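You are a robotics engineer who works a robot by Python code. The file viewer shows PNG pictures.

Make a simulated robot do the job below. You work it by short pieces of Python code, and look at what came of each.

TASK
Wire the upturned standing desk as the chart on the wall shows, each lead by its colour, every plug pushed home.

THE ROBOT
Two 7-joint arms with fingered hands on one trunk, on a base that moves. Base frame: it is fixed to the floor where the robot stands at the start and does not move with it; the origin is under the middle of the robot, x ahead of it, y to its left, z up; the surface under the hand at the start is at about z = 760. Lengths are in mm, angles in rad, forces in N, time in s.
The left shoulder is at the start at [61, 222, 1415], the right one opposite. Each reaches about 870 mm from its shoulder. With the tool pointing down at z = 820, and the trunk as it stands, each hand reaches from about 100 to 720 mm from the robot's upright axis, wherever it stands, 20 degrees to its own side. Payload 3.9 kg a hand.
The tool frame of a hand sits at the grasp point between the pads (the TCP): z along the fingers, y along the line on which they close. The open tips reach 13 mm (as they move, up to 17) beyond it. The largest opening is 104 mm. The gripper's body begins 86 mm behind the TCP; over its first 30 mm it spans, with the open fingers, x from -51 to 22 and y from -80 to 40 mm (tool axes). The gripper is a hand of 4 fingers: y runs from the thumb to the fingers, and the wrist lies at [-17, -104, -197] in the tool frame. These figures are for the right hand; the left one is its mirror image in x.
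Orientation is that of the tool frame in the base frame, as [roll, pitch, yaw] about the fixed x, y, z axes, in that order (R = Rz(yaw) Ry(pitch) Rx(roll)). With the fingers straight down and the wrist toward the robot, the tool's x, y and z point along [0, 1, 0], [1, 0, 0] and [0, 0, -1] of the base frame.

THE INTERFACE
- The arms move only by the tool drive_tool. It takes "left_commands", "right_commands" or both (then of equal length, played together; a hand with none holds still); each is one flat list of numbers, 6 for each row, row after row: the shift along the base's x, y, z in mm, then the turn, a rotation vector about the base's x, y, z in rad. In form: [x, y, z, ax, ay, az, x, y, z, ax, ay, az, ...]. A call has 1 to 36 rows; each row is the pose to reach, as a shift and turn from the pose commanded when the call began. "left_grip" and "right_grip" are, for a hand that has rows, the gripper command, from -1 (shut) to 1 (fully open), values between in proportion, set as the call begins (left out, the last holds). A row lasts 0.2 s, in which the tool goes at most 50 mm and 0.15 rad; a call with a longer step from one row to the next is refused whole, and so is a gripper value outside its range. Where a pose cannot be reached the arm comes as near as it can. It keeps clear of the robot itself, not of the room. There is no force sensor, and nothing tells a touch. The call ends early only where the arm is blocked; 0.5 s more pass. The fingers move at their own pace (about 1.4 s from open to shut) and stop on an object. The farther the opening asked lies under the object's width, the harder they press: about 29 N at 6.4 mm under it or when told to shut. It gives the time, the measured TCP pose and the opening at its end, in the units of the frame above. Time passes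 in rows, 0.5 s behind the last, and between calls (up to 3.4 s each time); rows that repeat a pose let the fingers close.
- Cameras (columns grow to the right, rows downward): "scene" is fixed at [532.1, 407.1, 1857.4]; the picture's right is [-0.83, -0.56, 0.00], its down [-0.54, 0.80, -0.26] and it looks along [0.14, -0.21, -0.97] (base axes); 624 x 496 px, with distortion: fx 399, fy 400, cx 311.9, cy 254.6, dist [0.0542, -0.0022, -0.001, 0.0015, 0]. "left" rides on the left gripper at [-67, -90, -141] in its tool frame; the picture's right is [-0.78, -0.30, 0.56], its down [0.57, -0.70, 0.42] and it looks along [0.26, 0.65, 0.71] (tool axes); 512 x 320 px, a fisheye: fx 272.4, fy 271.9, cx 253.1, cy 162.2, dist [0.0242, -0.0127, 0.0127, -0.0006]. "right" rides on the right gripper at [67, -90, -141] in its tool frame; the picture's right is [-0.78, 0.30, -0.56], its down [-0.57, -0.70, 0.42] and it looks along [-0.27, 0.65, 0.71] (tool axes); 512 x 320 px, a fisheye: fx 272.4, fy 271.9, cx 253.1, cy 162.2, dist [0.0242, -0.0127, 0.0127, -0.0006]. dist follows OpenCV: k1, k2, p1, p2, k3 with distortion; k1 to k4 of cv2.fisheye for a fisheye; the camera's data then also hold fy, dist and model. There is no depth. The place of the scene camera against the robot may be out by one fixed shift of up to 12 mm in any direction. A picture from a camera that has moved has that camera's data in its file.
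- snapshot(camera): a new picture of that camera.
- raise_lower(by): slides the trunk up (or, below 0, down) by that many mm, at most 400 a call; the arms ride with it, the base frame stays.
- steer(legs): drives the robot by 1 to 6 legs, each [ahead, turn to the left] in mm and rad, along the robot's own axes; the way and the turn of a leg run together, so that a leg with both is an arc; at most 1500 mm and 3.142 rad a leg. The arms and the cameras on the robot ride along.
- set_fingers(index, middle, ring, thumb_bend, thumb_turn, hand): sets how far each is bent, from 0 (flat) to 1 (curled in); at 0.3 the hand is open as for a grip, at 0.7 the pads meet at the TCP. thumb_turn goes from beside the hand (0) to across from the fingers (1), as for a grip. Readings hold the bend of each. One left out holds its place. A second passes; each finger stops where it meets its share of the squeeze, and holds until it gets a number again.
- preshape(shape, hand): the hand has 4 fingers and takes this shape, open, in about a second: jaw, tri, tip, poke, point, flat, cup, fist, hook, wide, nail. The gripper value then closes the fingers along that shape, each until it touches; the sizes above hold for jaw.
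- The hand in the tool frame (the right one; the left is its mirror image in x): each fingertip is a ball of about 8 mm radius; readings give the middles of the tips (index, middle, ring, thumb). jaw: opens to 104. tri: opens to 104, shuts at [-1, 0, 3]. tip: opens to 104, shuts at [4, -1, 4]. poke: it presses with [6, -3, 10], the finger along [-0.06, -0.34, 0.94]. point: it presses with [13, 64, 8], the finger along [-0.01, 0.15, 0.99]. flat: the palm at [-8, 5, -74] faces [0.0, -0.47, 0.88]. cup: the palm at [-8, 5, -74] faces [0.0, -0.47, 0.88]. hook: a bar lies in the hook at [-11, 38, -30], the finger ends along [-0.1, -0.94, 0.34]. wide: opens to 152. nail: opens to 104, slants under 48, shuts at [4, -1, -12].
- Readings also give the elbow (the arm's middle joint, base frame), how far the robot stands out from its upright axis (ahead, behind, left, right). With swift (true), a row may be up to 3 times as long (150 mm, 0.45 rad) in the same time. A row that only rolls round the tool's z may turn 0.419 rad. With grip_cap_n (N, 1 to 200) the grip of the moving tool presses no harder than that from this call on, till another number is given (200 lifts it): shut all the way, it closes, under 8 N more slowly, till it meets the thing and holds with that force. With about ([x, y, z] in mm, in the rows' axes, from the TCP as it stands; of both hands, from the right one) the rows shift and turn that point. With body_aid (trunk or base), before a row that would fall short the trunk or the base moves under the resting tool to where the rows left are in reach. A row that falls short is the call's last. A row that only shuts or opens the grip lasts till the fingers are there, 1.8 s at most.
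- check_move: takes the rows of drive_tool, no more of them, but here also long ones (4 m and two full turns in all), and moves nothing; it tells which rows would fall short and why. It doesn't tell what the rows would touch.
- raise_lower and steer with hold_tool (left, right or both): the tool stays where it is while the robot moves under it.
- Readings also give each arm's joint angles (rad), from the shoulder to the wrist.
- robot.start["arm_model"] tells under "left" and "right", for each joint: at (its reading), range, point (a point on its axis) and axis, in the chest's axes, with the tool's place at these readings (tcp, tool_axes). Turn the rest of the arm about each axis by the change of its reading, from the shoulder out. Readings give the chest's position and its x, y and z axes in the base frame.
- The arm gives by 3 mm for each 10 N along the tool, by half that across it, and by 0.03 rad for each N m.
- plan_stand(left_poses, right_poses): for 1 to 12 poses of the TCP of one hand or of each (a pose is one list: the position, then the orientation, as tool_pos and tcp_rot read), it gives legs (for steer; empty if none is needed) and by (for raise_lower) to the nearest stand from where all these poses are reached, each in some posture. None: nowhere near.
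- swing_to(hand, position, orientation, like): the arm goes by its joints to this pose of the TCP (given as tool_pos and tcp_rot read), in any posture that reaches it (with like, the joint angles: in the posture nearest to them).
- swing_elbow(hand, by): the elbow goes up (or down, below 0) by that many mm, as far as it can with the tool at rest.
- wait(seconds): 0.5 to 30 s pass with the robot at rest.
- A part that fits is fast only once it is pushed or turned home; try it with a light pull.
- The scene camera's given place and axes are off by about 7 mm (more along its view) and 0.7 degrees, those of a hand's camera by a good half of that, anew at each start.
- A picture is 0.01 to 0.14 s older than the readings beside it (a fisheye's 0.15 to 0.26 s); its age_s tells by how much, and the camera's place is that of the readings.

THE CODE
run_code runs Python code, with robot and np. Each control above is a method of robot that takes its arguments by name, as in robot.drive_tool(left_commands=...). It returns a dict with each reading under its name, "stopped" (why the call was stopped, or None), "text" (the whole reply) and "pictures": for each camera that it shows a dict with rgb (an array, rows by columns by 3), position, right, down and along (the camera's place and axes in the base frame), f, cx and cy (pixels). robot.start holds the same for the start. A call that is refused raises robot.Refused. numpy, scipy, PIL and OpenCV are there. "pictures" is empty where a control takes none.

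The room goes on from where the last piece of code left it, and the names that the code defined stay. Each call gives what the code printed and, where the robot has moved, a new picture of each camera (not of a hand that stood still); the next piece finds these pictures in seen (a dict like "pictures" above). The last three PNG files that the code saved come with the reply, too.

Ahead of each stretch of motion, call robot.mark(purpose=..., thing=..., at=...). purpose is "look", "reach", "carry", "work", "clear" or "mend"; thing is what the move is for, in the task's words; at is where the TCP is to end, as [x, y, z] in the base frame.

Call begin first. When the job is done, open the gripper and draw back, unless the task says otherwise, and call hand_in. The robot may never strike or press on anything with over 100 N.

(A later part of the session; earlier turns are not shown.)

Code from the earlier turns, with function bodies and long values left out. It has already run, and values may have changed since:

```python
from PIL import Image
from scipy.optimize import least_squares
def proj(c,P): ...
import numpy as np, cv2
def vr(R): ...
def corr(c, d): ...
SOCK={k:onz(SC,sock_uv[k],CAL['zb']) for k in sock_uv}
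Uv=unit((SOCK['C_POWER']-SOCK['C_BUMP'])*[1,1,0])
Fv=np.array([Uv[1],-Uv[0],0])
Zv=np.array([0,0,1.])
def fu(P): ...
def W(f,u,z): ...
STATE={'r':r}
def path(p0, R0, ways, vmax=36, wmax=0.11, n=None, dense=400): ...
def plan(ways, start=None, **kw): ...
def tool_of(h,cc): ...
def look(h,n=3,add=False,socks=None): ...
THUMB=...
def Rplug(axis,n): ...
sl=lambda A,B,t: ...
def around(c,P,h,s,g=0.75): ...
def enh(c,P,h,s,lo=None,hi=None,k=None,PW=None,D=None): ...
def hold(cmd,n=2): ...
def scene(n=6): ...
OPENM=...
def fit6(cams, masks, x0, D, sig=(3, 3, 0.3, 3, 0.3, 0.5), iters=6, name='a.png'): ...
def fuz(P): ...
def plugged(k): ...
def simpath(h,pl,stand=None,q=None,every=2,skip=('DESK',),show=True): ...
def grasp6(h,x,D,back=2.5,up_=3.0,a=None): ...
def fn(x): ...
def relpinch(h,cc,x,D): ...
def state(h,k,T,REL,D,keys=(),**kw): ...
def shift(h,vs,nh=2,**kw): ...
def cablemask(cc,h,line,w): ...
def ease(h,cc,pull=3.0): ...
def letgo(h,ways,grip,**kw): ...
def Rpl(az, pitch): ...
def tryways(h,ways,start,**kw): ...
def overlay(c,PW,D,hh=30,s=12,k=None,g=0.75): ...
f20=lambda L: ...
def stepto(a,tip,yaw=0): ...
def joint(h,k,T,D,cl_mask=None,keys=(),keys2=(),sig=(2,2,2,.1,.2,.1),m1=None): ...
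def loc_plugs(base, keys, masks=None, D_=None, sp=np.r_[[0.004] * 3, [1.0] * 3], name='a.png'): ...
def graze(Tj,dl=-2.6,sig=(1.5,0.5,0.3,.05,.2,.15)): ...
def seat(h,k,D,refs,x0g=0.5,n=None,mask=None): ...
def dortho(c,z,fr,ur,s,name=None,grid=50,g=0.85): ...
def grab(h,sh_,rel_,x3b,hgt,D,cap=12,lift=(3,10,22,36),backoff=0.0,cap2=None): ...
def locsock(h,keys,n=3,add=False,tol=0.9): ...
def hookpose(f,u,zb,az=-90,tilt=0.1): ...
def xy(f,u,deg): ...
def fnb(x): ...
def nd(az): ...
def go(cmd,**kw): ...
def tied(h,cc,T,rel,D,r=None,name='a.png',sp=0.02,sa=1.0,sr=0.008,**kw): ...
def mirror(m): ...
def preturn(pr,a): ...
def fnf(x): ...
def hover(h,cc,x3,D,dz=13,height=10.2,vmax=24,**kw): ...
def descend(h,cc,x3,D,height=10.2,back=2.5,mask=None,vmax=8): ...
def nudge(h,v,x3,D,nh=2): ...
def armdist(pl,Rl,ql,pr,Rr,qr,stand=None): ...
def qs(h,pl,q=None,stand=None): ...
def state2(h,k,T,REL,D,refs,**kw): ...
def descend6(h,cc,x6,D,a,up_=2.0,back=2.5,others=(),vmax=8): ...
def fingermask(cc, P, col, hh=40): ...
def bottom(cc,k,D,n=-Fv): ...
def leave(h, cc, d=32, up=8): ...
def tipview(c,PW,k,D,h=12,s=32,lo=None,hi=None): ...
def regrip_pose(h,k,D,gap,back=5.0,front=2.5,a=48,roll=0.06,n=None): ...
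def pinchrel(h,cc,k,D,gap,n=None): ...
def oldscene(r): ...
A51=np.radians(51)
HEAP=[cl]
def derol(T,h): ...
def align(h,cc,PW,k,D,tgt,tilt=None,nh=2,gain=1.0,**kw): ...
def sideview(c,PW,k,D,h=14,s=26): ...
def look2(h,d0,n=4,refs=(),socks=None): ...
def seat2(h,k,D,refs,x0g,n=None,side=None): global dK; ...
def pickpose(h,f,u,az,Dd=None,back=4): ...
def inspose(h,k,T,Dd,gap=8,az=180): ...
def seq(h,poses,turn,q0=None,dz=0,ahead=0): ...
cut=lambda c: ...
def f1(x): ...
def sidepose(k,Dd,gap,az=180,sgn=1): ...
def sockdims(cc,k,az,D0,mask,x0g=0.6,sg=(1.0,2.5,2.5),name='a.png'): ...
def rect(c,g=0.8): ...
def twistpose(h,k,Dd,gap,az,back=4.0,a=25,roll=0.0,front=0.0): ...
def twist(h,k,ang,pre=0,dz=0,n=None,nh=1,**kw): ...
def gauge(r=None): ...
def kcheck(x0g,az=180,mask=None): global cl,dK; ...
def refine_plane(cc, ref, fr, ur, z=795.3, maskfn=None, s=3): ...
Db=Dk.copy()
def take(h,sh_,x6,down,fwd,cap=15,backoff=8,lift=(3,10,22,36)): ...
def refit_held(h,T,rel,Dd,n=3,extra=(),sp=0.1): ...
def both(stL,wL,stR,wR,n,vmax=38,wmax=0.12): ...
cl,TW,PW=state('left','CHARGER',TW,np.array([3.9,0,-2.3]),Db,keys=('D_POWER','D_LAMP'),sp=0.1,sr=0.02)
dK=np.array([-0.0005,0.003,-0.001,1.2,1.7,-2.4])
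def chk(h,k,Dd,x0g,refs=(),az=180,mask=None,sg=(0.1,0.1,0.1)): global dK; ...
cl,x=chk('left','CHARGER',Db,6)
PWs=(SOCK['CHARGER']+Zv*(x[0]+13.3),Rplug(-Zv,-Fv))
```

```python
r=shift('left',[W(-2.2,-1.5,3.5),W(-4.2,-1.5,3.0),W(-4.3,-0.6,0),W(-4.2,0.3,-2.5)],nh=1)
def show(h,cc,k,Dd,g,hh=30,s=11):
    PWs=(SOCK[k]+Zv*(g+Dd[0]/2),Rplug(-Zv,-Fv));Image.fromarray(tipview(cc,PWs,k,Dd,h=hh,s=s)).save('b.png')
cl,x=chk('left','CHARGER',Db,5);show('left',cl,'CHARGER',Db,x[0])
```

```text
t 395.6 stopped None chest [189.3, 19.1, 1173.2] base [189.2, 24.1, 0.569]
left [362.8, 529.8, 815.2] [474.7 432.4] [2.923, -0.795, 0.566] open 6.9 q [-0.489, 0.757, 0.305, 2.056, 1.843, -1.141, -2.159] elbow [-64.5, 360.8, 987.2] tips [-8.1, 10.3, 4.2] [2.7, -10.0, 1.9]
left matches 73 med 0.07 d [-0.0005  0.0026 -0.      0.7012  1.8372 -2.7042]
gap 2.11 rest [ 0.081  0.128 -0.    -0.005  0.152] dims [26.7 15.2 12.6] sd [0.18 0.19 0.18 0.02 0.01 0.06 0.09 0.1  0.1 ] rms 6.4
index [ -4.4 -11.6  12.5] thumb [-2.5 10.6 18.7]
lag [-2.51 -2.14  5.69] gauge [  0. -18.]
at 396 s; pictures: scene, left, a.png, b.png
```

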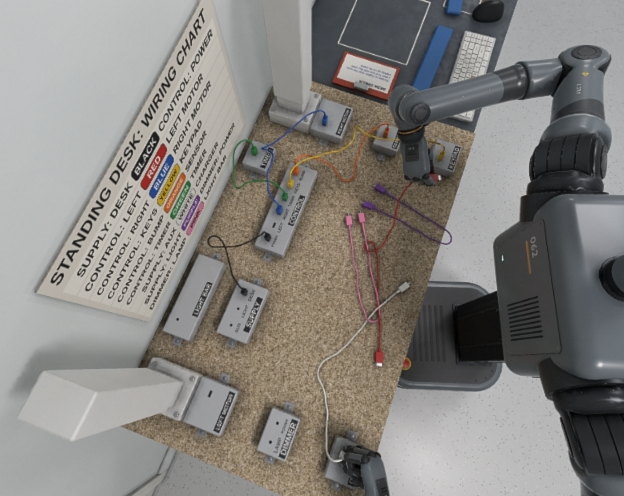

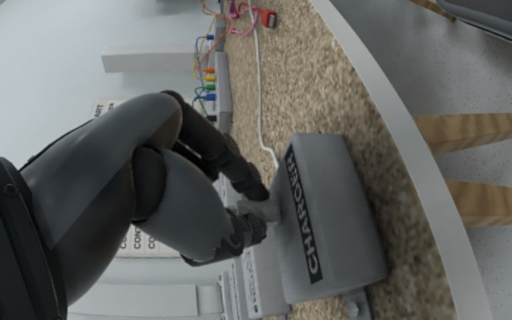

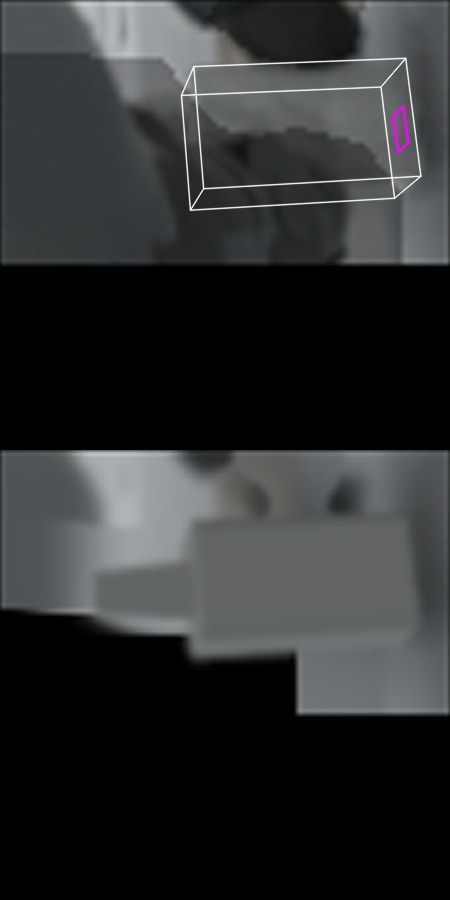

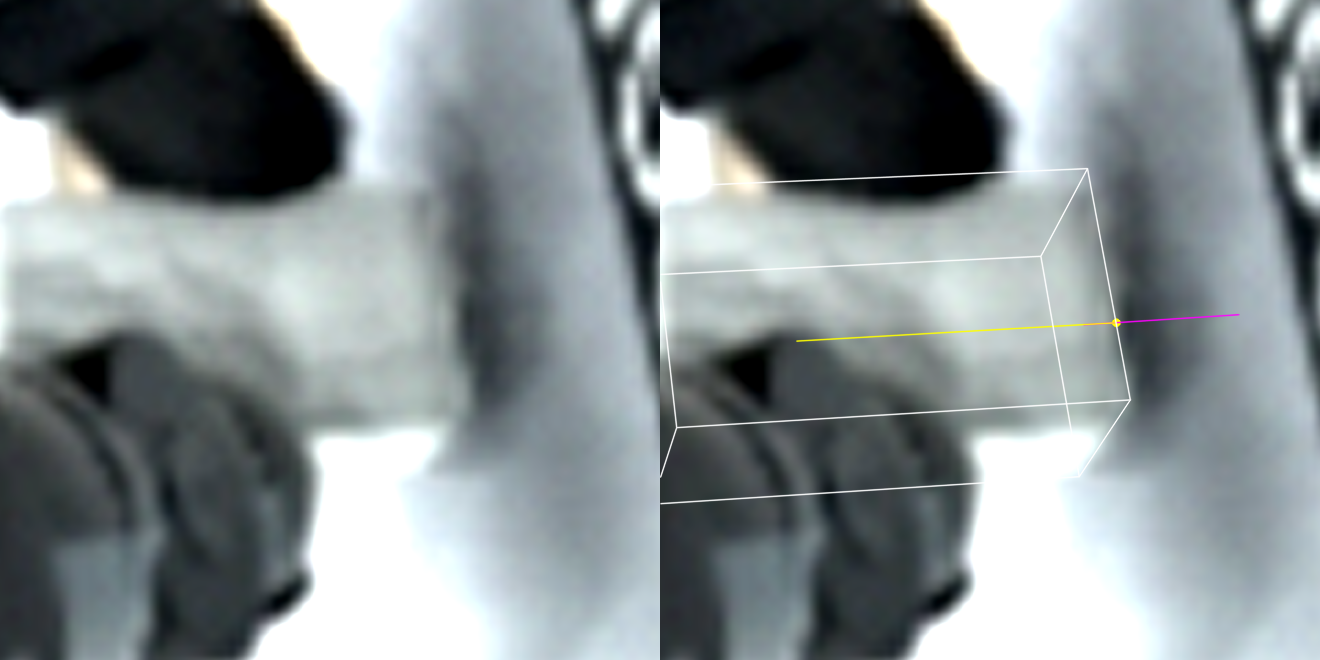

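```python
r=shift('left',[W(0.5,1.0,-2.5),W(0.9,2.2,-5.5)],nh=1,grip_cap_n=24)
cl,x=chk('left','CHARGER',Db,1);show('left',cl,'CHARGER',Db,x[0])
```

```text
t 396.8 stopped None chest [187.7, 19.1, 1174.2] base [189.1, 24.1, 0.569]
left [362.5, 529.3, 813.1] [474.3 432. ] [2.919, -0.801, 0.567] open 6.5 q [-0.48, 0.754, 0.3, 2.042, 1.845, -1.145, -2.168] elbow [-66.1, 361.5, 987.1] tips [-8.1, 10.3, 4.2] [4.2, -10.6, 1.4]
left matches 70 med 0.06 d [-0.0007  0.004   0.0006  0.0124  2.0535 -2.8656]
gap 0.86 rest [ 0.067  0.076 -0.008  0.011  0.029] dims [26.7 15.2 12.6] sd [0.2  0.19 0.18 0.02 0.01 0.07 0.1  0.1  0.1 ] rms 8.0
index [ -4.  -11.1  10.6] thumb [-1.6 12.  18.2]
lag [-3.05 -3.84  9.36] gauge [ -7. -29.]
at 397 s; pictures: scene, a.png, b.png
```

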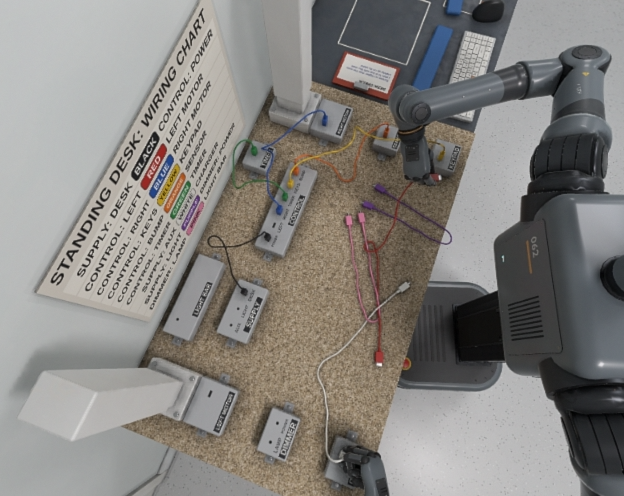

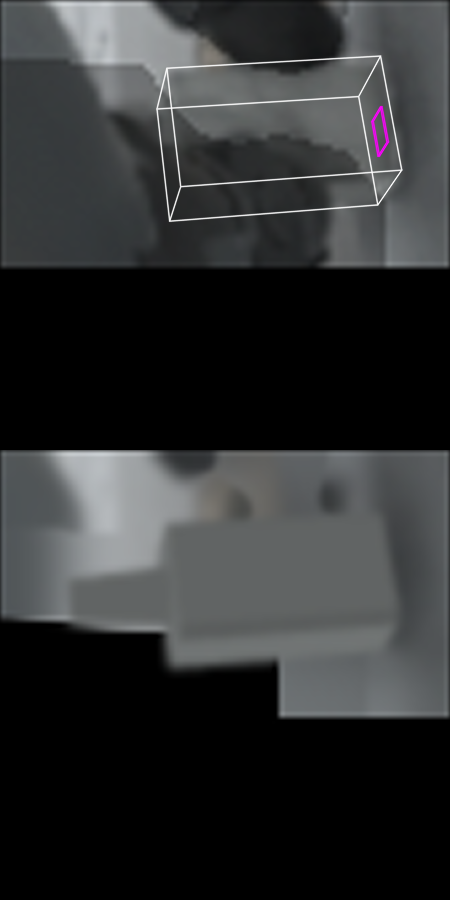

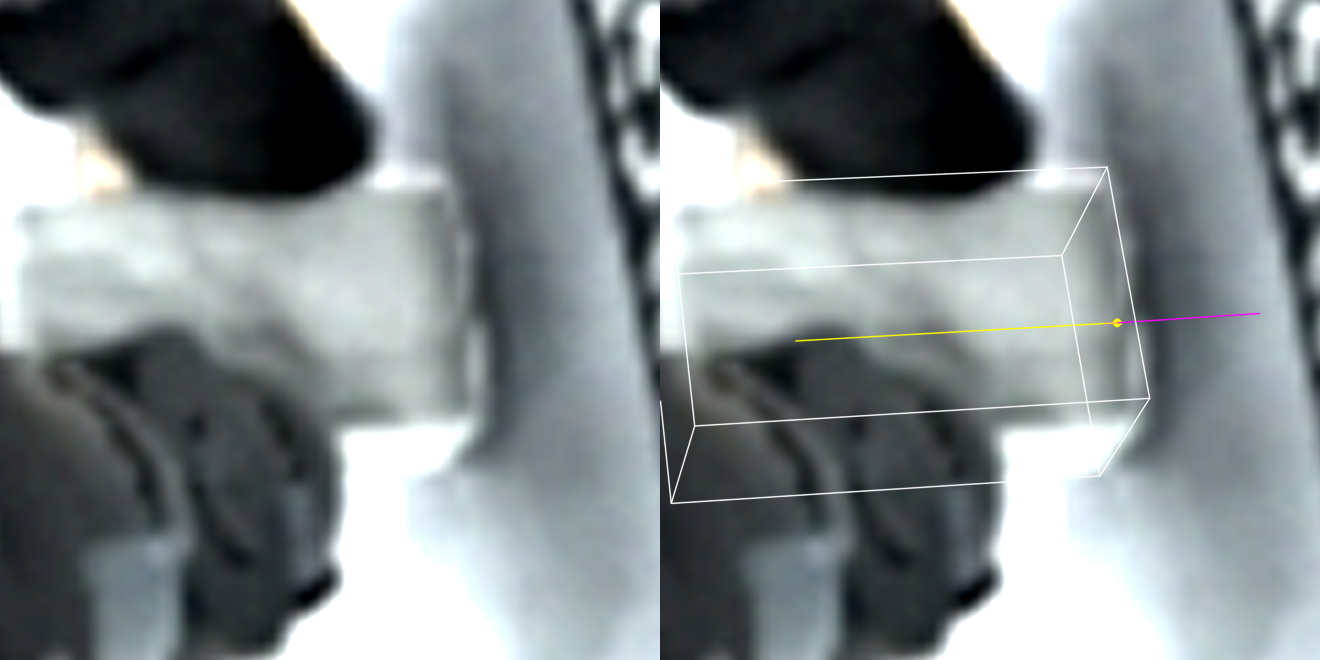

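```python
def pull_and_rise(h,cc,k,Dd,FREE,gap=0.5,a=46,pull=3.0,grip=-0.58):
    p2,R2=tool_of(h,cc);e=p2-STATE['cmd'][0]-FREE
    shift(h,[e*0.55,e,e+Zv*pull],nh=1);print('pull gauge',gauge())
    pc_,Rc_=STATE['cmd'];pr_,Rr_=regrip_pose(h,k,Dd,gap,back=Dd[0]/2+3.0,front=0.3,a=a,roll=0.08)
    dp=pr_-FREE-pc_;w=vr(Rr_@Rc_.T);print('rise',np.round(fuz(dp),1),np.round(fuz(w),2));e=-Zv*pull
    rows=[np.r_[e,0,0,0]]*2+[np.r_[e+(dp-e)*f_,w*f_] for f_ in (0.4,0.85,1,1)]
    r=go({h+'_commands':[float(v) for q in rows for v in q]},**{h+'_grip':grip});STATE['cmd']=(pr_-FREE,Rr_);return r
FREE=W(-1.2,2.5,2.8)
r=pull_and_rise('left',cl,'CHARGER',Db,FREE)
cl,x=chk('left','CHARGER',Db,0.6,mask=OPENM['left']);show('left',cl,'CHARGER',Db,0.4)
```

```text
t 397.8 stopped None chest [190.2, 22.0, 1173.5] base [189.2, 24.2, 0.569]
left [361.9, 528.9, 815.1] [473.6 431.8] [2.93, -0.79, 0.563] open 6.1 q [-0.496, 0.756, 0.305, 2.068, 1.831, -1.136, -2.147] elbow [-67.8, 356.8, 989.0] tips [-8.1, 10.3, 4.2] [4.2, -10.6, 1.4]
pull gauge [2. 0.]
rise [ 3.5  0.3 14.5] [-0.12  0.01 -0.04]
t 399.5 stopped None chest [188.7, 21.6, 1176.0] base [189.2, 24.1, 0.569]
left [365.8, 529.8, 830.4] [477.6 431.7] [2.781, -0.745, 0.63] open 22.9 q [-0.433, 0.778, 0.325, 1.986, 1.958, -1.227, -2.128] elbow [-59.6, 370.0, 986.6] tips [-8.2, 18.2, 3.7] [-0.1, -19.7, 2.7]
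left matches 81 med 0.06 d [-0.0023  0.0038 -0.001   1.0641  2.4063 -2.7342]
gap 2.15 rest [-0.015  0.005 -0.005  0.003  0.103] dims [26.6 15.3 12.6] sd [0.15 0.18 0.13 0.01 0.01 0.02 0.09 0.08 0.1 ] rms 7.4
index [ -0.4 -19.2  30.4] thumb [-1.2 19.4 26.8]
lag [-1.4   2.28  1.36] gauge [0. 0.]
at 399 s; pictures: scene, left, a.png, b.png
```

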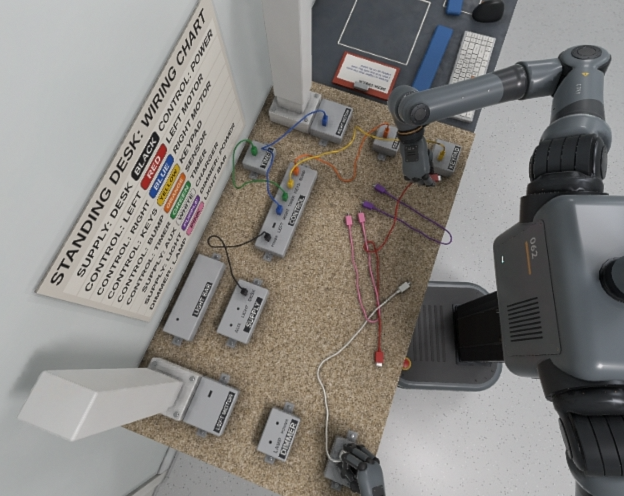

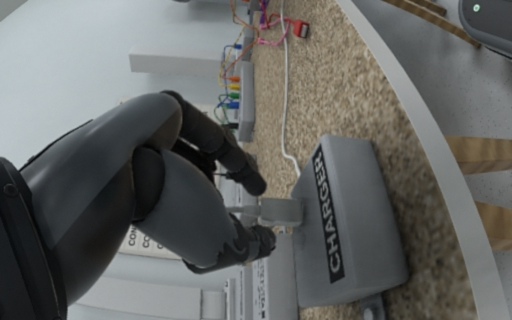

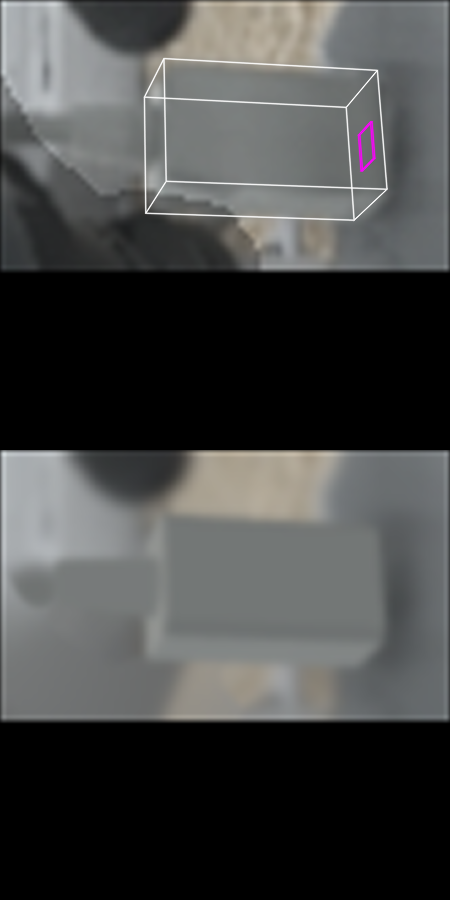

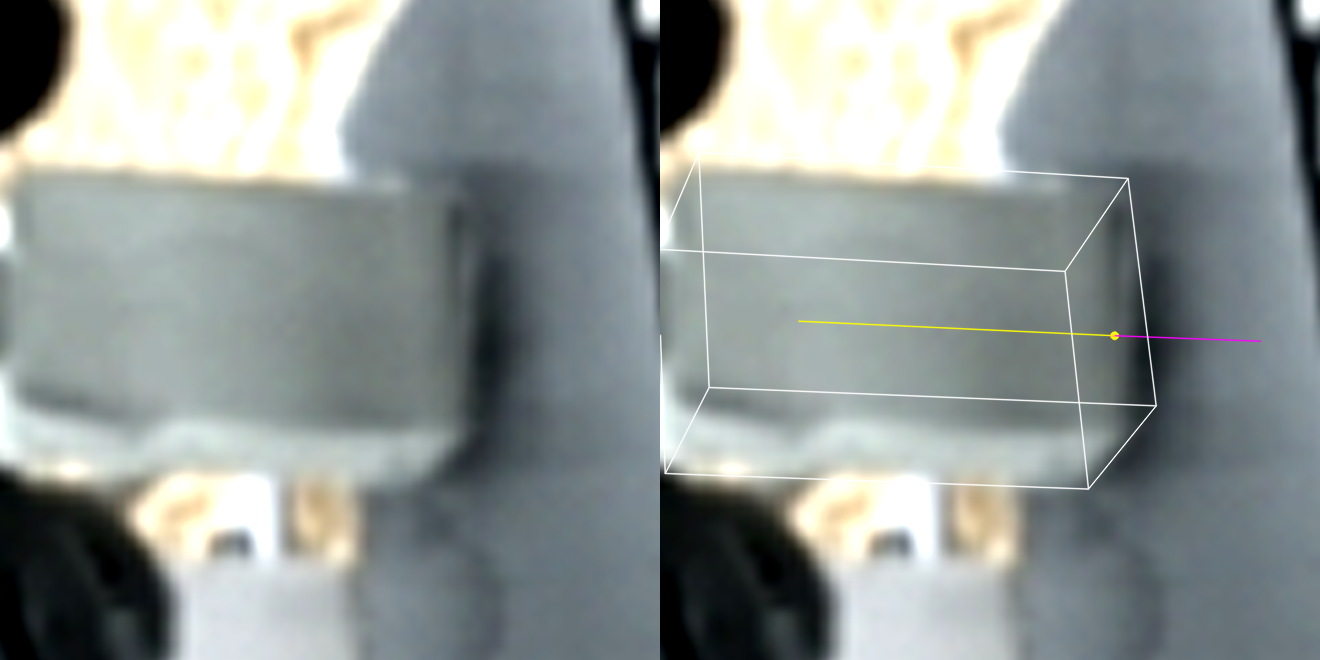

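```python
r=shift('left',[W(0.5,0,3.5)],nh=0)
r=shift('left',[W(0,0,0),W(0,0,0),W(0,0.8,-3.5),W(0.2,2.2,-7),W(0.4,3.4,-10)],nh=1,left_grip=-1,grip_cap_n=16)
cl,x=chk('left','CHARGER',Db,0.6);show('left',cl,'CHARGER',Db,0.4)
```

```text
t 400.0 stopped None chest [188.7, 21.6, 1176.0] base [189.2, 24.1, 0.569]
left [365.4, 530.9, 834.9] [477.5 432.9] [2.781, -0.745, 0.63] open 22.9 q [-0.436, 0.782, 0.33, 1.995, 1.96, -1.227, -2.119] elbow [-60.1, 373.5, 991.0] tips [-8.2, 18.2, 3.7] [-0.1, -19.7, 2.7]
t 402.5 stopped None chest [187.1, 18.6, 1176.4] base [189.1, 24.1, 0.569]
left [366.6, 531.9, 833.6] [478.9 433.6] [2.772, -0.753, 0.634] open 6.4 q [-0.424, 0.778, 0.33, 1.972, 1.97, -1.239, -2.135] elbow [-55.3, 376.0, 988.9] tips [-6.9, 7.9, 2.7] [0.7, -7.4, 0.8]
left matches 82 med 0.06 d [-0.0009  0.0039  0.0001  0.8405  1.4403 -2.825 ]
gap 1.16 rest [ 0.088  0.051  0.01  -0.014  0.082] dims [26.6 15.3 12.6] sd [0.17 0.17 0.13 0.01 0.01 0.02 0.09 0.08 0.1 ] rms 6.8
index [-1.5 -8.  32.5] thumb [ 0.1  8.9 35. ]
lag [-2.01 -0.19 11.05] gauge [ -9. -27.]
at 403 s; pictures: scene, left, a.png, b.png
```

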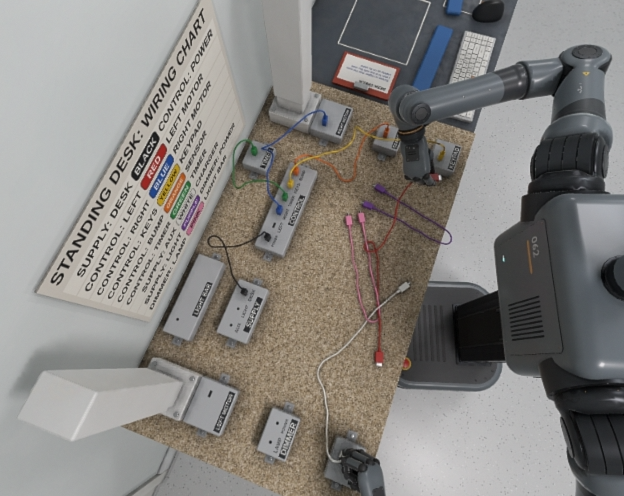

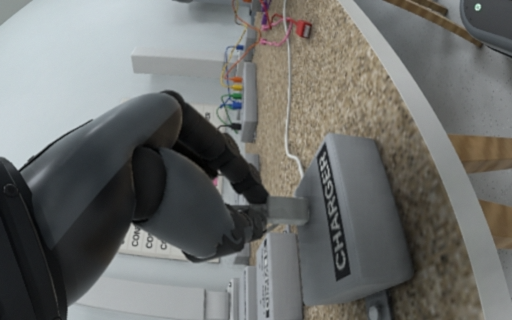

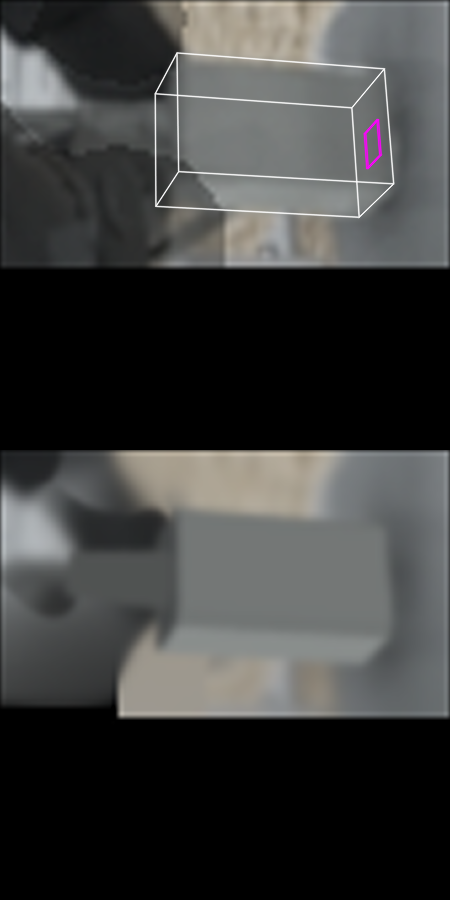

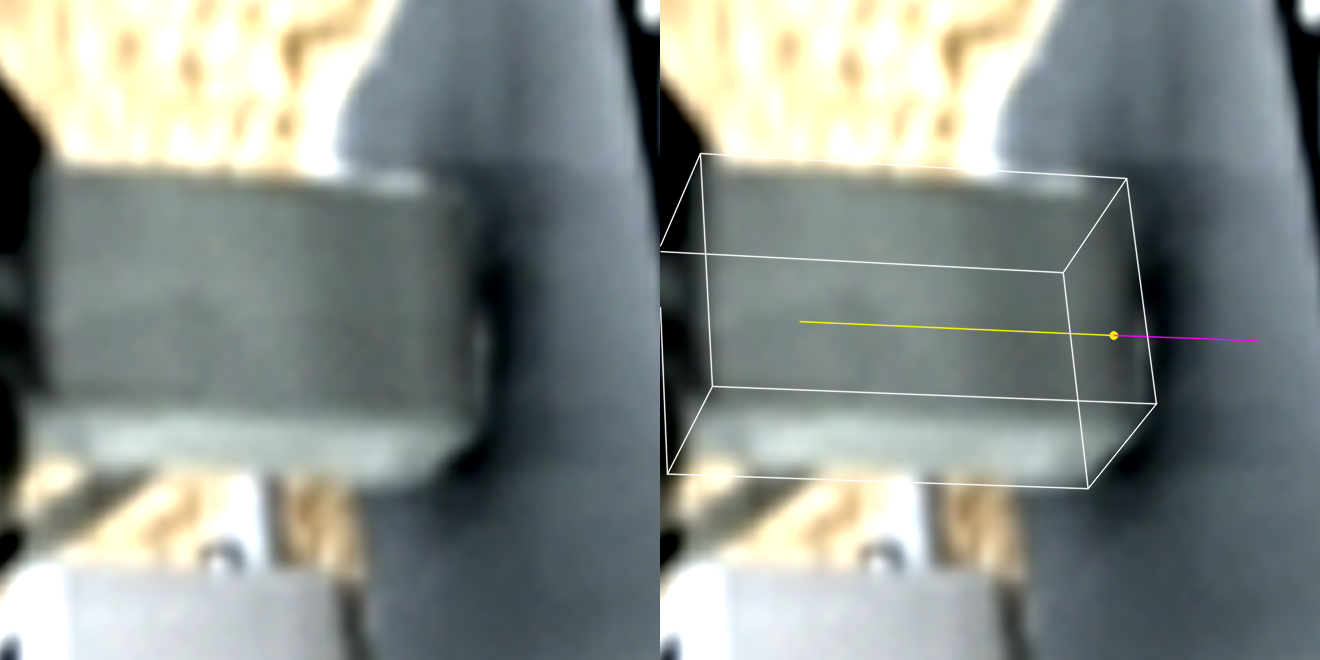

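```python
def profile(cc,k,Dd,n=-Fv,us=(-4,-1,2,5),side=False):
    zz=np.arange(-4,33,0.1);im=cc['rgb'].astype(np.float32).mean(2);out=[]
    for u_ in us:
        P=SOCK[k]+n*(Dd[2]/2-0.4)+Uv*u_+Zv*zz[:,None] if not side else SOCK[k]+Uv*side*(Dd[1]/2-0.4)+Fv*u_+Zv*zz[:,None]
        uv=proj(cc,P).astype(np.float32);out.append(cv2.remap(im,uv[:,0][None],uv[:,1][None],cv2.INTER_CUBIC)[0])
    return zz,np.array(out)
zz,pf=profile(cl,'CHARGER',Db);print(zz[10:80:4].round(1));print(pf[:,10:80:4].round());print(zz[280:350:4].round(1));print(pf[:,280:350:4].round())
zz,pf=profile(cl,'CHARGER',Db,us=(-3,0,3),side=1);print(pf[:,10:80:4].round())
clW=cl;Image.fromarray(enh(cl,SOCK['CHARGER']+Zv*13,28,18)).save('b.png')
```

```text
[-3.  -2.6 -2.2 -1.8 -1.4 -1.  -0.6 -0.2  0.2  0.6  1.   1.4  1.8  2.2  2.6  3.   3.4  3.8]
[[65. 63. 61. 59. 57. 56. 56. 58. 61. 64. 65. 66. 68. 71. 73. 76. 77. 79.]
 [62. 59. 57. 53. 49. 47. 46. 48. 51. 54. 60. 64. 68. 71. 74. 76. 77. 79.]
 [65. 62. 59. 56. 52. 48. 49. 53. 58. 63. 62. 62. 64. 68. 70. 72. 74. 76.]
 [68. 65. 63. 60. 58. 54. 50. 50. 54. 62. 67. 66. 65. 67. 69. 71. 73. 74.]]
[24.  24.4 24.8 25.2 25.6 26.  26.4 26.8 27.2 27.6 28.  28.4 28.8 29.2 29.6 30.  30.4 30.8]
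[[88. 89. 88. 88. 86. 82. 78. 72. 64. 57. 46. 34. 23. 17. 15. 15. 17. 17.]
 [89. 89. 89. 89. 87. 84. 81. 75. 70. 63. 57. 52. 50. 48. 47. 46. 45. 42.]
 [91. 91. 91. 91. 91. 90. 86. 80. 73. 65. 60. 58. 61. 63. 63. 62. 57. 52.]
 [88. 87. 87. 87. 87. 86. 82. 77. 69. 62. 54. 49. 47. 46. 46. 47. 47. 46.]]
[[ 62.  61.  59.  57.  55.  53.  54.  57.  61.  65.  70.  73.  76.  79.  82.  84.  85.  85.]
 [ 58.  56.  53.  51.  49.  50.  55.  64.  72.  80.  85.  89.  92.  95.  96.  97.  99. 100.]
 [ 54.  51.  49.  46.  45.  46.  49.  56.  65.  74.  84.  90.  94.  94.  96.  98. 102. 106.]]
at 403 s; pictures: b.png
```

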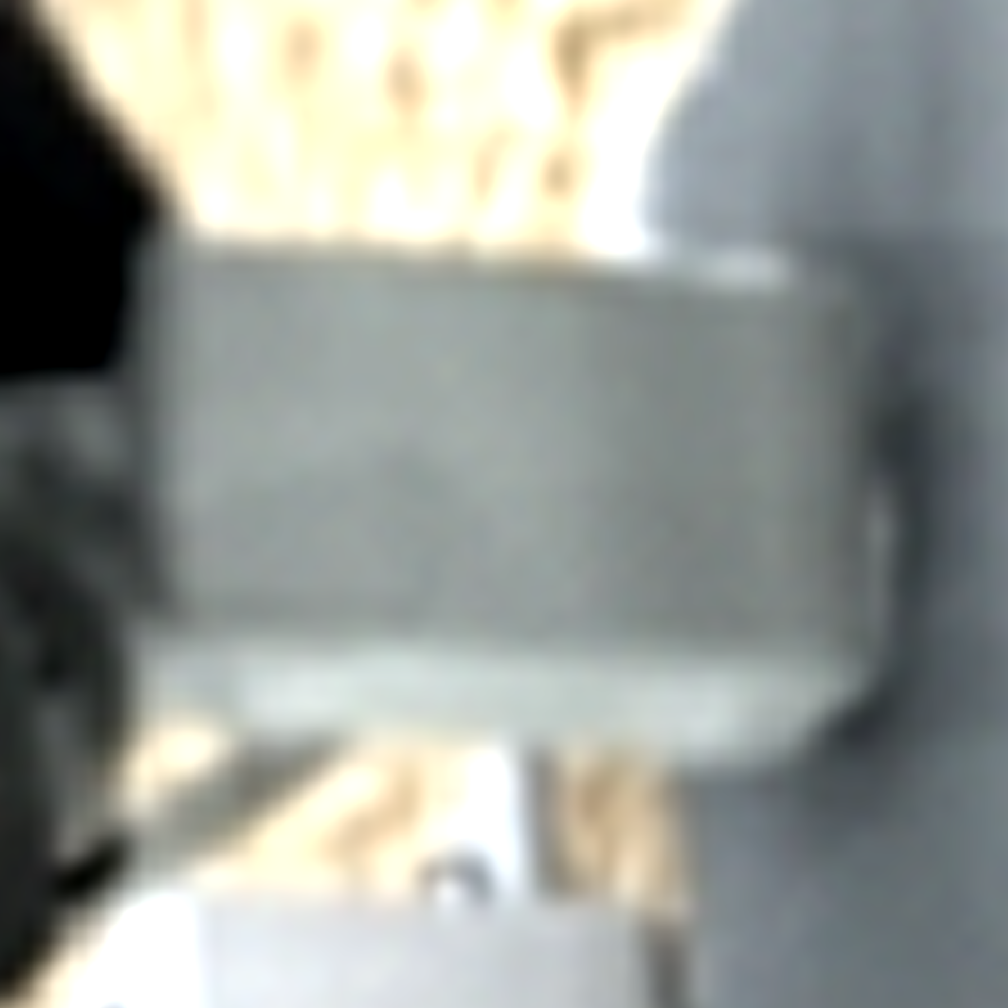

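```python
def pull_open(h,cc,FREE,pull=3.0,grip=-0.56,back=14):
    p2,R2=tool_of(h,cc);e=p2-STATE['cmd'][0]-FREE
    shift(h,[e*0.55,e,e+Zv*pull],nh=1);print('pull gauge',gauge())
    v=-R2[:,2]*back
    return shift(h,[Zv*0,Zv*0,v*0.5,v],nh=1,**{h+'_grip':grip})
robot.mark(purpose='clear',thing='white plug in CHARGER',at=[float(v) for v in SOCK['CHARGER']+W(-10,0,48)])
r=pull_open('left',cl,W(-1.3,2.3,1.5))
cl,x=chk('left','CHARGER',Db,0.6,mask=OPENM['left']);show('left',cl,'CHARGER',Db,0.4)
def edges(cc,k,Dd,side=1):
    zz,pf=profile(cc,k,Dd);zz,ps=profile(cc,k,Dd,us=(-3,0,3),side=side)
    print(zz[10:80:4].round(1));print(pf.mean(0)[10:80:4].round());print(ps.mean(0)[10:80:4].round());print(zz[280:350:4].round(1));print(pf.mean(0)[280:350:4].round())
edges(cl,'CHARGER',Db)
```

```text
t 403.5 stopped None chest [190.3, 21.9, 1175.0] base [189.2, 24.2, 0.569]
left [366.0, 533.4, 835.3] [478.6 435.2] [2.781, -0.74, 0.63] open 5.2 q [-0.429, 0.784, 0.335, 1.99, 1.962, -1.236, -2.11] elbow [-54.1, 376.9, 987.0] tips [-6.8, 7.2, 2.0] [0.7, -7.4, 0.8]
pull gauge [3. 2.]
t 405.3 stopped None chest [189.8, 21.6, 1175.3] base [189.2, 24.1, 0.569]
left [354.4, 532.9, 844.8] [467.2 437.4] [2.784, -0.744, 0.627] open 23.3 q [-0.466, 0.785, 0.379, 2.018, 1.979, -1.253, -2.108] elbow [-63.6, 371.0, 995.8] tips [-7.5, 17.8, 4.4] [-1.1, -20.7, 2.5]
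left matches 83 med 0.06 d [-0.0031  0.0044  0.      2.9196  3.8124  0.724 ]
gap 1.3 rest [ 0.169  0.161 -0.026  0.016  0.092] dims [26.6 15.2 12.6] sd [0.15 0.18 0.13 0.01 0.01 0.02 0.09 0.08 0.1 ] rms 8.6
index [ -6.6 -14.9  42.3] thumb [-9.2 23.8 38.2]
lag [ 1.57  3.96 -2.18] gauge [-1. -1.]
[-3.  -2.6 -2.2 -1.8 -1.4 -1.  -0.6 -0.2  0.2  0.6  1.   1.4  1.8  2.2  2.6  3.   3.4  3.8]
[70. 67. 65. 62. 58. 55. 53. 53. 56. 59. 63. 66. 68. 71. 73. 76. 78. 79.]
[63. 61. 59. 58. 59. 62. 66. 70. 75. 79. 83. 86. 88. 89. 91. 92. 94. 95.]
[24.  24.4 24.8 25.2 25.6 26.  26.4 26.8 27.2 27.6 28.  28.4 28.8 29.2 29.6 30.  30.4 30.8]
[ 98.  97.  97.  97.  96.  95.  93.  91.  87.  87.  89.  94.  98. 100. 102. 104. 105. 105.]
at 405 s; pictures: scene, left, a.png, b.png
```

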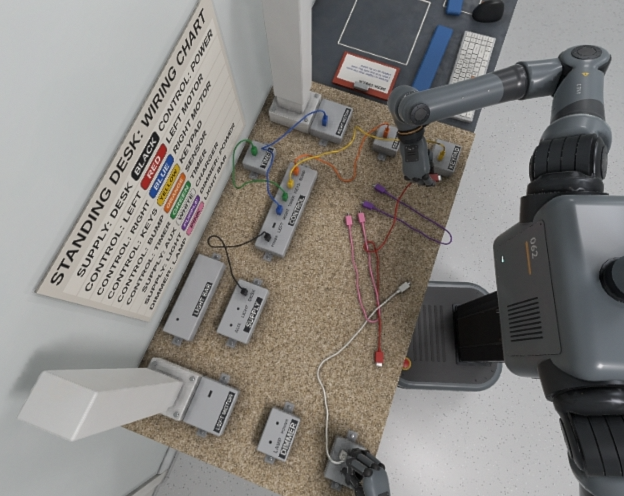

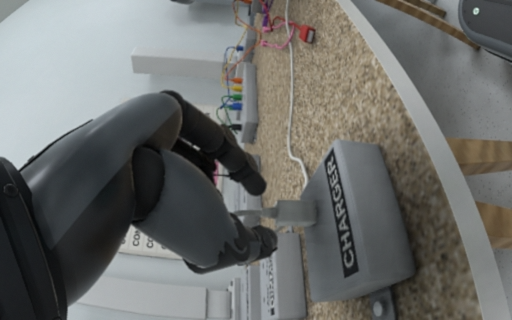

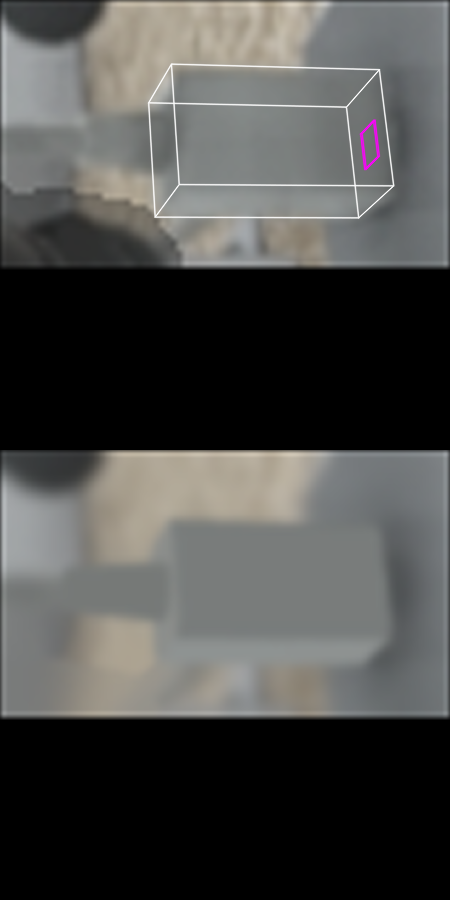

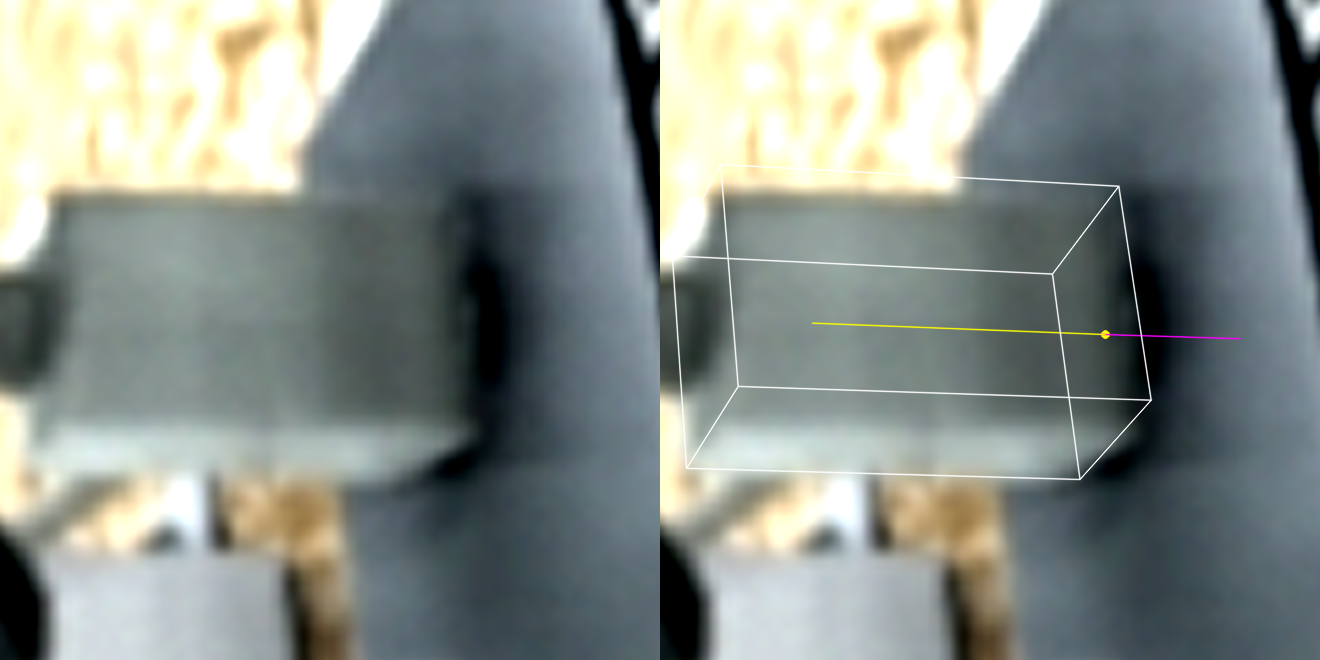

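```python
fc=fuz(SOCK['CHARGER'])
def relock(cc,ref,wins,z=795.3,it=2):
    # correct the camera so that label windows on the box top match the reference view
    for _ in range(it):
        P=[];uv=[]
        for fr,ur in wins:
            df,du,q=refine_plane(cc,ref,fr,ur,z)
            if q>0.6: c0=W(np.mean(fr),np.mean(ur),z);P.append(c0);uv.append(proj(cc,c0+W(df,du,0)))
            if _==0: print('  win',round(df,2),round(du,2),round(float(q),2))
        if not P: return cc
        sp=np.r_[[0.002]*3,[0.8]*3];o=least_squares(lambda d:np.r_[d/sp,((proj(corr(cc,d),np.array(P))-np.array(uv))/0.08).ravel()],np.zeros(6),x_scale=sp);cc=corr(cc,o.x)
    return cc
wins=[((430,458),(408,440)),((430,458),(435,467)),((430,458),(460,492))]
c2=relock(cl,clW,wins);x=sockdims(c2,'CHARGER',180,Db,OPENM['left'],x0g=1,sg=(.1,.1,.1),name=None);edges(c2,'CHARGER',Db);edges(clW,'CHARGER',Db)
def upview(cc,k,Dd,s=20):
    zz=np.arange(34,-6,-1/s);uu=np.arange(14,-14,-1/s);P=SOCK[k]-Fv*(Dd[2]/2-0.4)+Uv*uu[None,:,None]+Zv*zz[:,None,None];uv=proj(cc,P).astype(np.float32)
    im=cv2.remap(cc['rgb'].astype(np.float32),uv[...,0],uv[...,1],cv2.INTER_CUBIC);lo,hi=np.percentile(im,1),np.percentile(im,85);im=np.clip((im-lo)/(hi-lo)*255,0,255).astype(np.uint8)
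    for z_ in (0,0.4+Dd[0]): cv2.line(im,(0,int((34-z_)*s)),(60,int((34-z_)*s)),(255,255,0),1);cv2.line(im,(im.shape[1]-60,int((34-z_)*s)),(im.shape[1],int((34-z_)*s)),(255,255,0),1)
    return im
Image.fromarray(np.hstack([upview(clW,'CHARGER',Db),upview(c2,'CHARGER',Db)])).save('b.png')
```

```text
win 0.18 -0.22 0.95
  win 0.38 -0.15 0.99
  win 0.42 -0.12 1.0
gap 1.02 rest [ 0.16   0.232 -0.016  0.022  0.102] dims [26.6 15.2 12.6] sd [0.15 0.18 0.13 0.01 0.01 0.02 0.09 0.08 0.1 ] rms 8.6
[-3.  -2.6 -2.2 -1.8 -1.4 -1.  -0.6 -0.2  0.2  0.6  1.   1.4  1.8  2.2  2.6  3.   3.4  3.8]
[69. 66. 63. 60. 56. 53. 53. 54. 58. 62. 65. 67. 69. 72. 75. 77. 78. 80.]
[62. 60. 59. 59. 61. 65. 69. 73. 77. 82. 84. 87. 88. 90. 91. 93. 94. 95.]
[24.  24.4 24.8 25.2 25.6 26.  26.4 26.8 27.2 27.6 28.  28.4 28.8 29.2 29.6 30.  30.4 30.8]
[ 97.  97.  97.  96.  96.  94.  91.  88.  87.  88.  93.  97. 100. 102. 104. 106. 106. 105.]
[-3.  -2.6 -2.2 -1.8 -1.4 -1.  -0.6 -0.2  0.2  0.6  1.   1.4  1.8  2.2  2.6  3.   3.4  3.8]
[65. 63. 60. 57. 54. 51. 50. 52. 56. 61. 63. 64. 67. 69. 72. 74. 75. 77.]
[58. 56. 54. 51. 50. 50. 53. 59. 66. 73. 80. 84. 87. 89. 91. 93. 95. 97.]
[24.  24.4 24.8 25.2 25.6 26.  26.4 26.8 27.2 27.6 28.  28.4 28.8 29.2 29.6 30.  30.4 30.8]
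[89. 89. 89. 89. 88. 86. 82. 76. 69. 62. 54. 48. 45. 43. 43. 42. 41. 39.]
at 405 s; pictures: b.png
```

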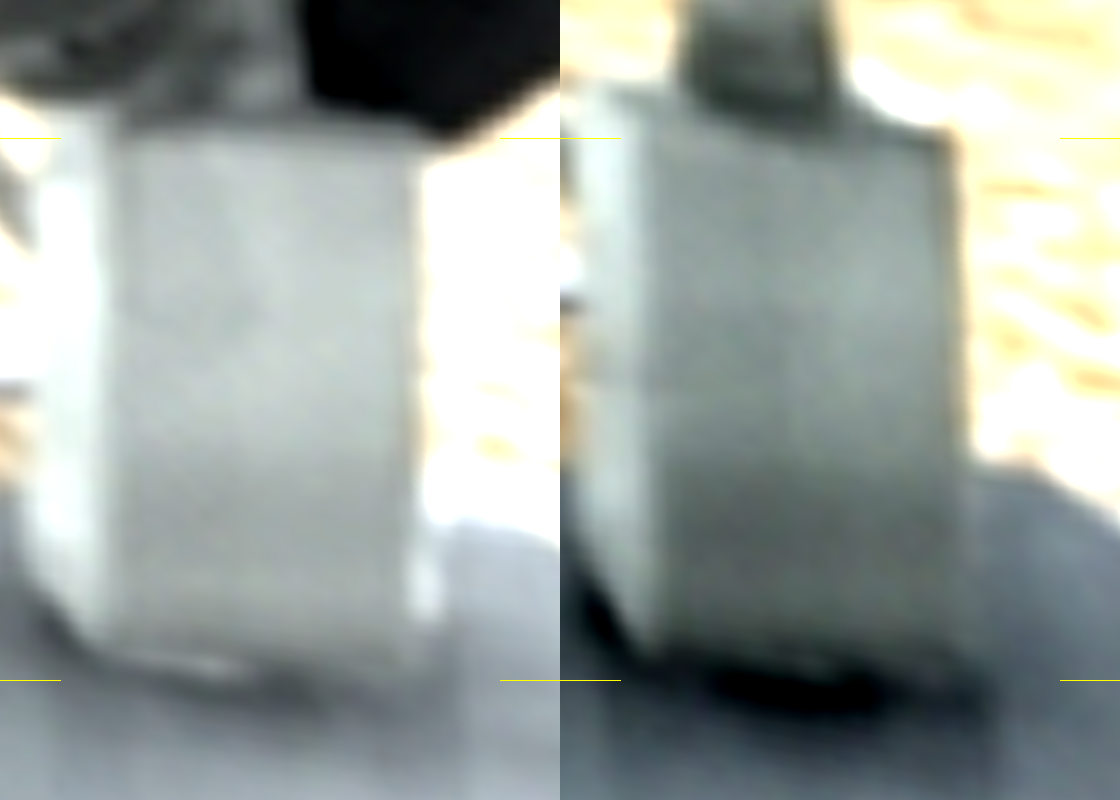

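```python
plugged('CHARGER');sc=scene(8)
xP1=fit6([sc],[None],np.r_[xy(660,-138,-66),0,0,0],Db,sig=(4,4,0.3,0.2,0.03,0.03));print(fu(xP1[:2]),np.degrees(xP1[2]-0.231))
xP2=fit6([sc],[None],np.r_[xy(629,-158,-64),0,0,0],Db,sig=(4,4,0.3,0.2,0.03,0.03),name=None);print(fu(xP2[:2]),np.degrees(xP2[2]-0.231))
stL=tool_of('left',cl)
pP,RP,TP=grasp6('left',np.r_[xP1[:3],0,0,0],Db,back=4.5,up_=9.3-Db[2]/2,a=A51)
for nm,ways in {'a':[(W(470,410,905),sl(stL[1],RP,0.1)),(W(590,200,900),sl(stL[1],RP,0.5)),(W(645,-40,860),sl(stL[1],RP,0.9)),(pP+Zv*50+Uv*15,RP),(pP+Zv*17,RP)]}.items():
    print(tryways('left',ways,stL,vmax=42,wmax=0.125));simpath('left',path(*stL,ways,vmax=42,wmax=0.125),every=3)
Image.fromarray(np.hstack([around(HEAP[1],np.r_[xP1[:2],765],22,14),around(HEAP[1],np.r_[xP2[:2],765],22,14)])).save('b.png')
```

```text
fit [672.3   18.44  -0.87  -0.     0.     0.  ] sd [0.27 0.32 0.02 0.2  0.03 0.03] rms [11.9]
[ 658.6 -136.3] -62.93448976286221
fit [646.96  -9.16  -0.82   0.02  -0.    -0.01] sd [0.29 0.31 0.02 0.2  0.03 0.03] rms [9.56]
[ 627.6 -157.3] -60.1562138618512
(23, 'every row is in reach')
0 [469. 434. 859.] [-0.47  0.76  0.41  2.06  1.95 -1.26 -2.01] e 0 elb [ 22. 369. 990.] {'P_CHARGER': ('th1', 21), 'Q_CHARGER': ('th1', 4)}
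3 [479. 383. 905.] [-0.56  0.73  0.43  2.34  1.84 -1.06 -1.5 ] e 0 elb [  0. 352. 995.] {}
6 [531. 302. 903.] [-0.49  0.77  0.07  2.48  1.29 -0.74 -0.79] e 13 elb [ 18. 363. 987.] {}
9 [585. 212. 900.] [-0.29  0.46 -0.37  2.47  0.49 -0.87 -0.1 ] e 0 elb [ 86. 302. 916.] {}
12 [614. 123. 893.] [-0.26  0.1  -0.66  2.33 -0.04 -1.01  0.29] e 0 elb [128. 201. 890.] {}
15 [634.  29. 877.] [-0.28 -0.15 -0.87  2.09 -0.44 -1.04  0.75] e 0 elb [150. 129. 898.] {}
18 [650. -73. 847.] [-0.22 -0.3  -1.01  1.75 -0.67 -1.08  1.34] e 0 elb [183.  95. 909.] {}
21 [ 654. -128.  785.] [-0.08 -0.29 -1.07  1.46 -0.7  -1.03  1.76] e 0 elb [213. 108. 905.] {}
at 405 s; pictures: scene, a.png, b.png
```

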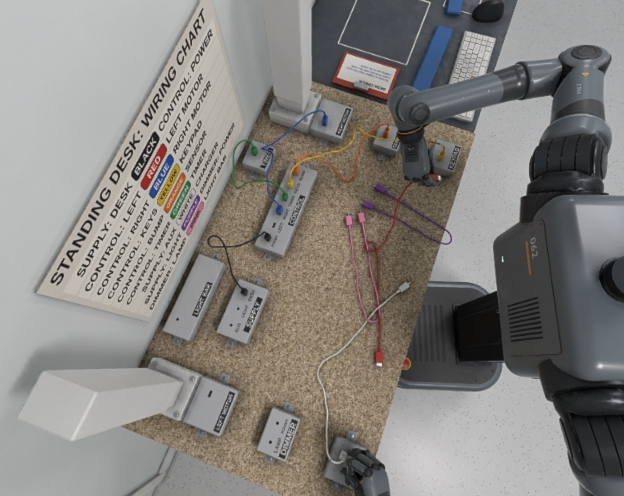

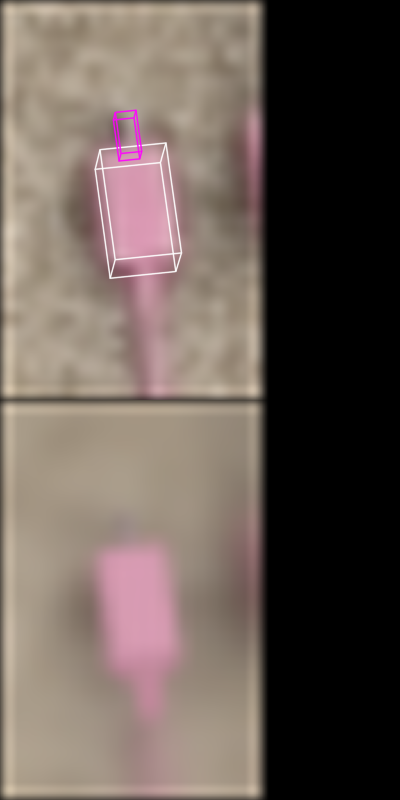

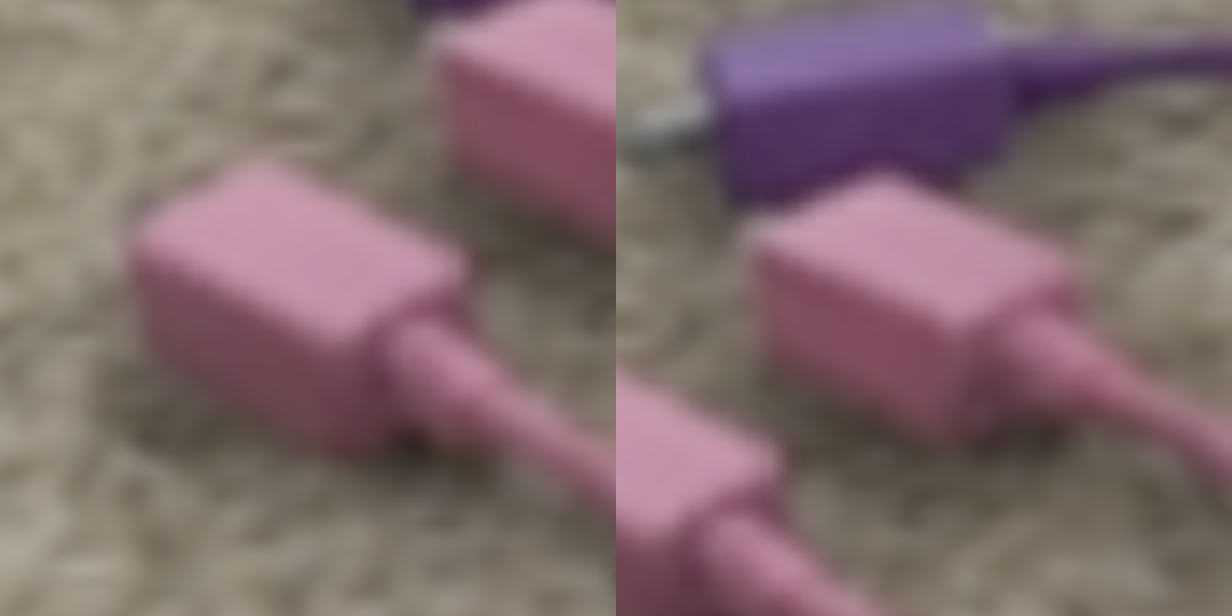

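```python
robot.mark(purpose='reach',thing='upper plug of the pink lead',at=[float(v) for v in pP])
ways=[(W(452,420,895),sl(stL[1],RP,0.06)),(W(530,310,920),sl(stL[1],RP,0.32)),(W(605,180,905),sl(stL[1],RP,0.55)),(W(645,-40,860),sl(stL[1],RP,0.9)),(pP+Zv*50+Uv*15,RP),(pP+Zv*17,RP)]
r=go(hold(plan({'left':ways},start={'left':stL},vmax=42,wmax=0.125),1),left_grip=-0.58)
if r is not None:
    cl=look('left')
    xP1=fit6([cl],[OPENM['left']],xP1,Db,sig=(2,2,0.2,0.2,0.03,0.03));print(fu(xP1[:2]),np.degrees(xP1[2]-0.231));relpinch('left',cl,xP1,Db)
    xP2=fit6([cl],[OPENM['left']],xP2,Db,sig=(2,2,0.2,0.2,0.03,0.03),name=None);print(fu(xP2[:2]),np.degrees(xP2[2]-0.231))
    Image.fromarray(around(cl,np.r_[xP1[:2],765],60,7)).save('b.png')
```

```text
NOT RUN: left hand would fall short: row 12, 13, 14, 15, 16, 17, 18, 19, 20, 21, 22, 23 (row 12: joint 3, 5 at its end (1 is at the shoulder); short by 13.0 mm and 0.052 rad; another posture of the arm reaches the last pose; with body_aid the robot looks for a place from which the rows are in reach)
left fingertips at the last pose, as n
at 405 s; pictures: scene
```

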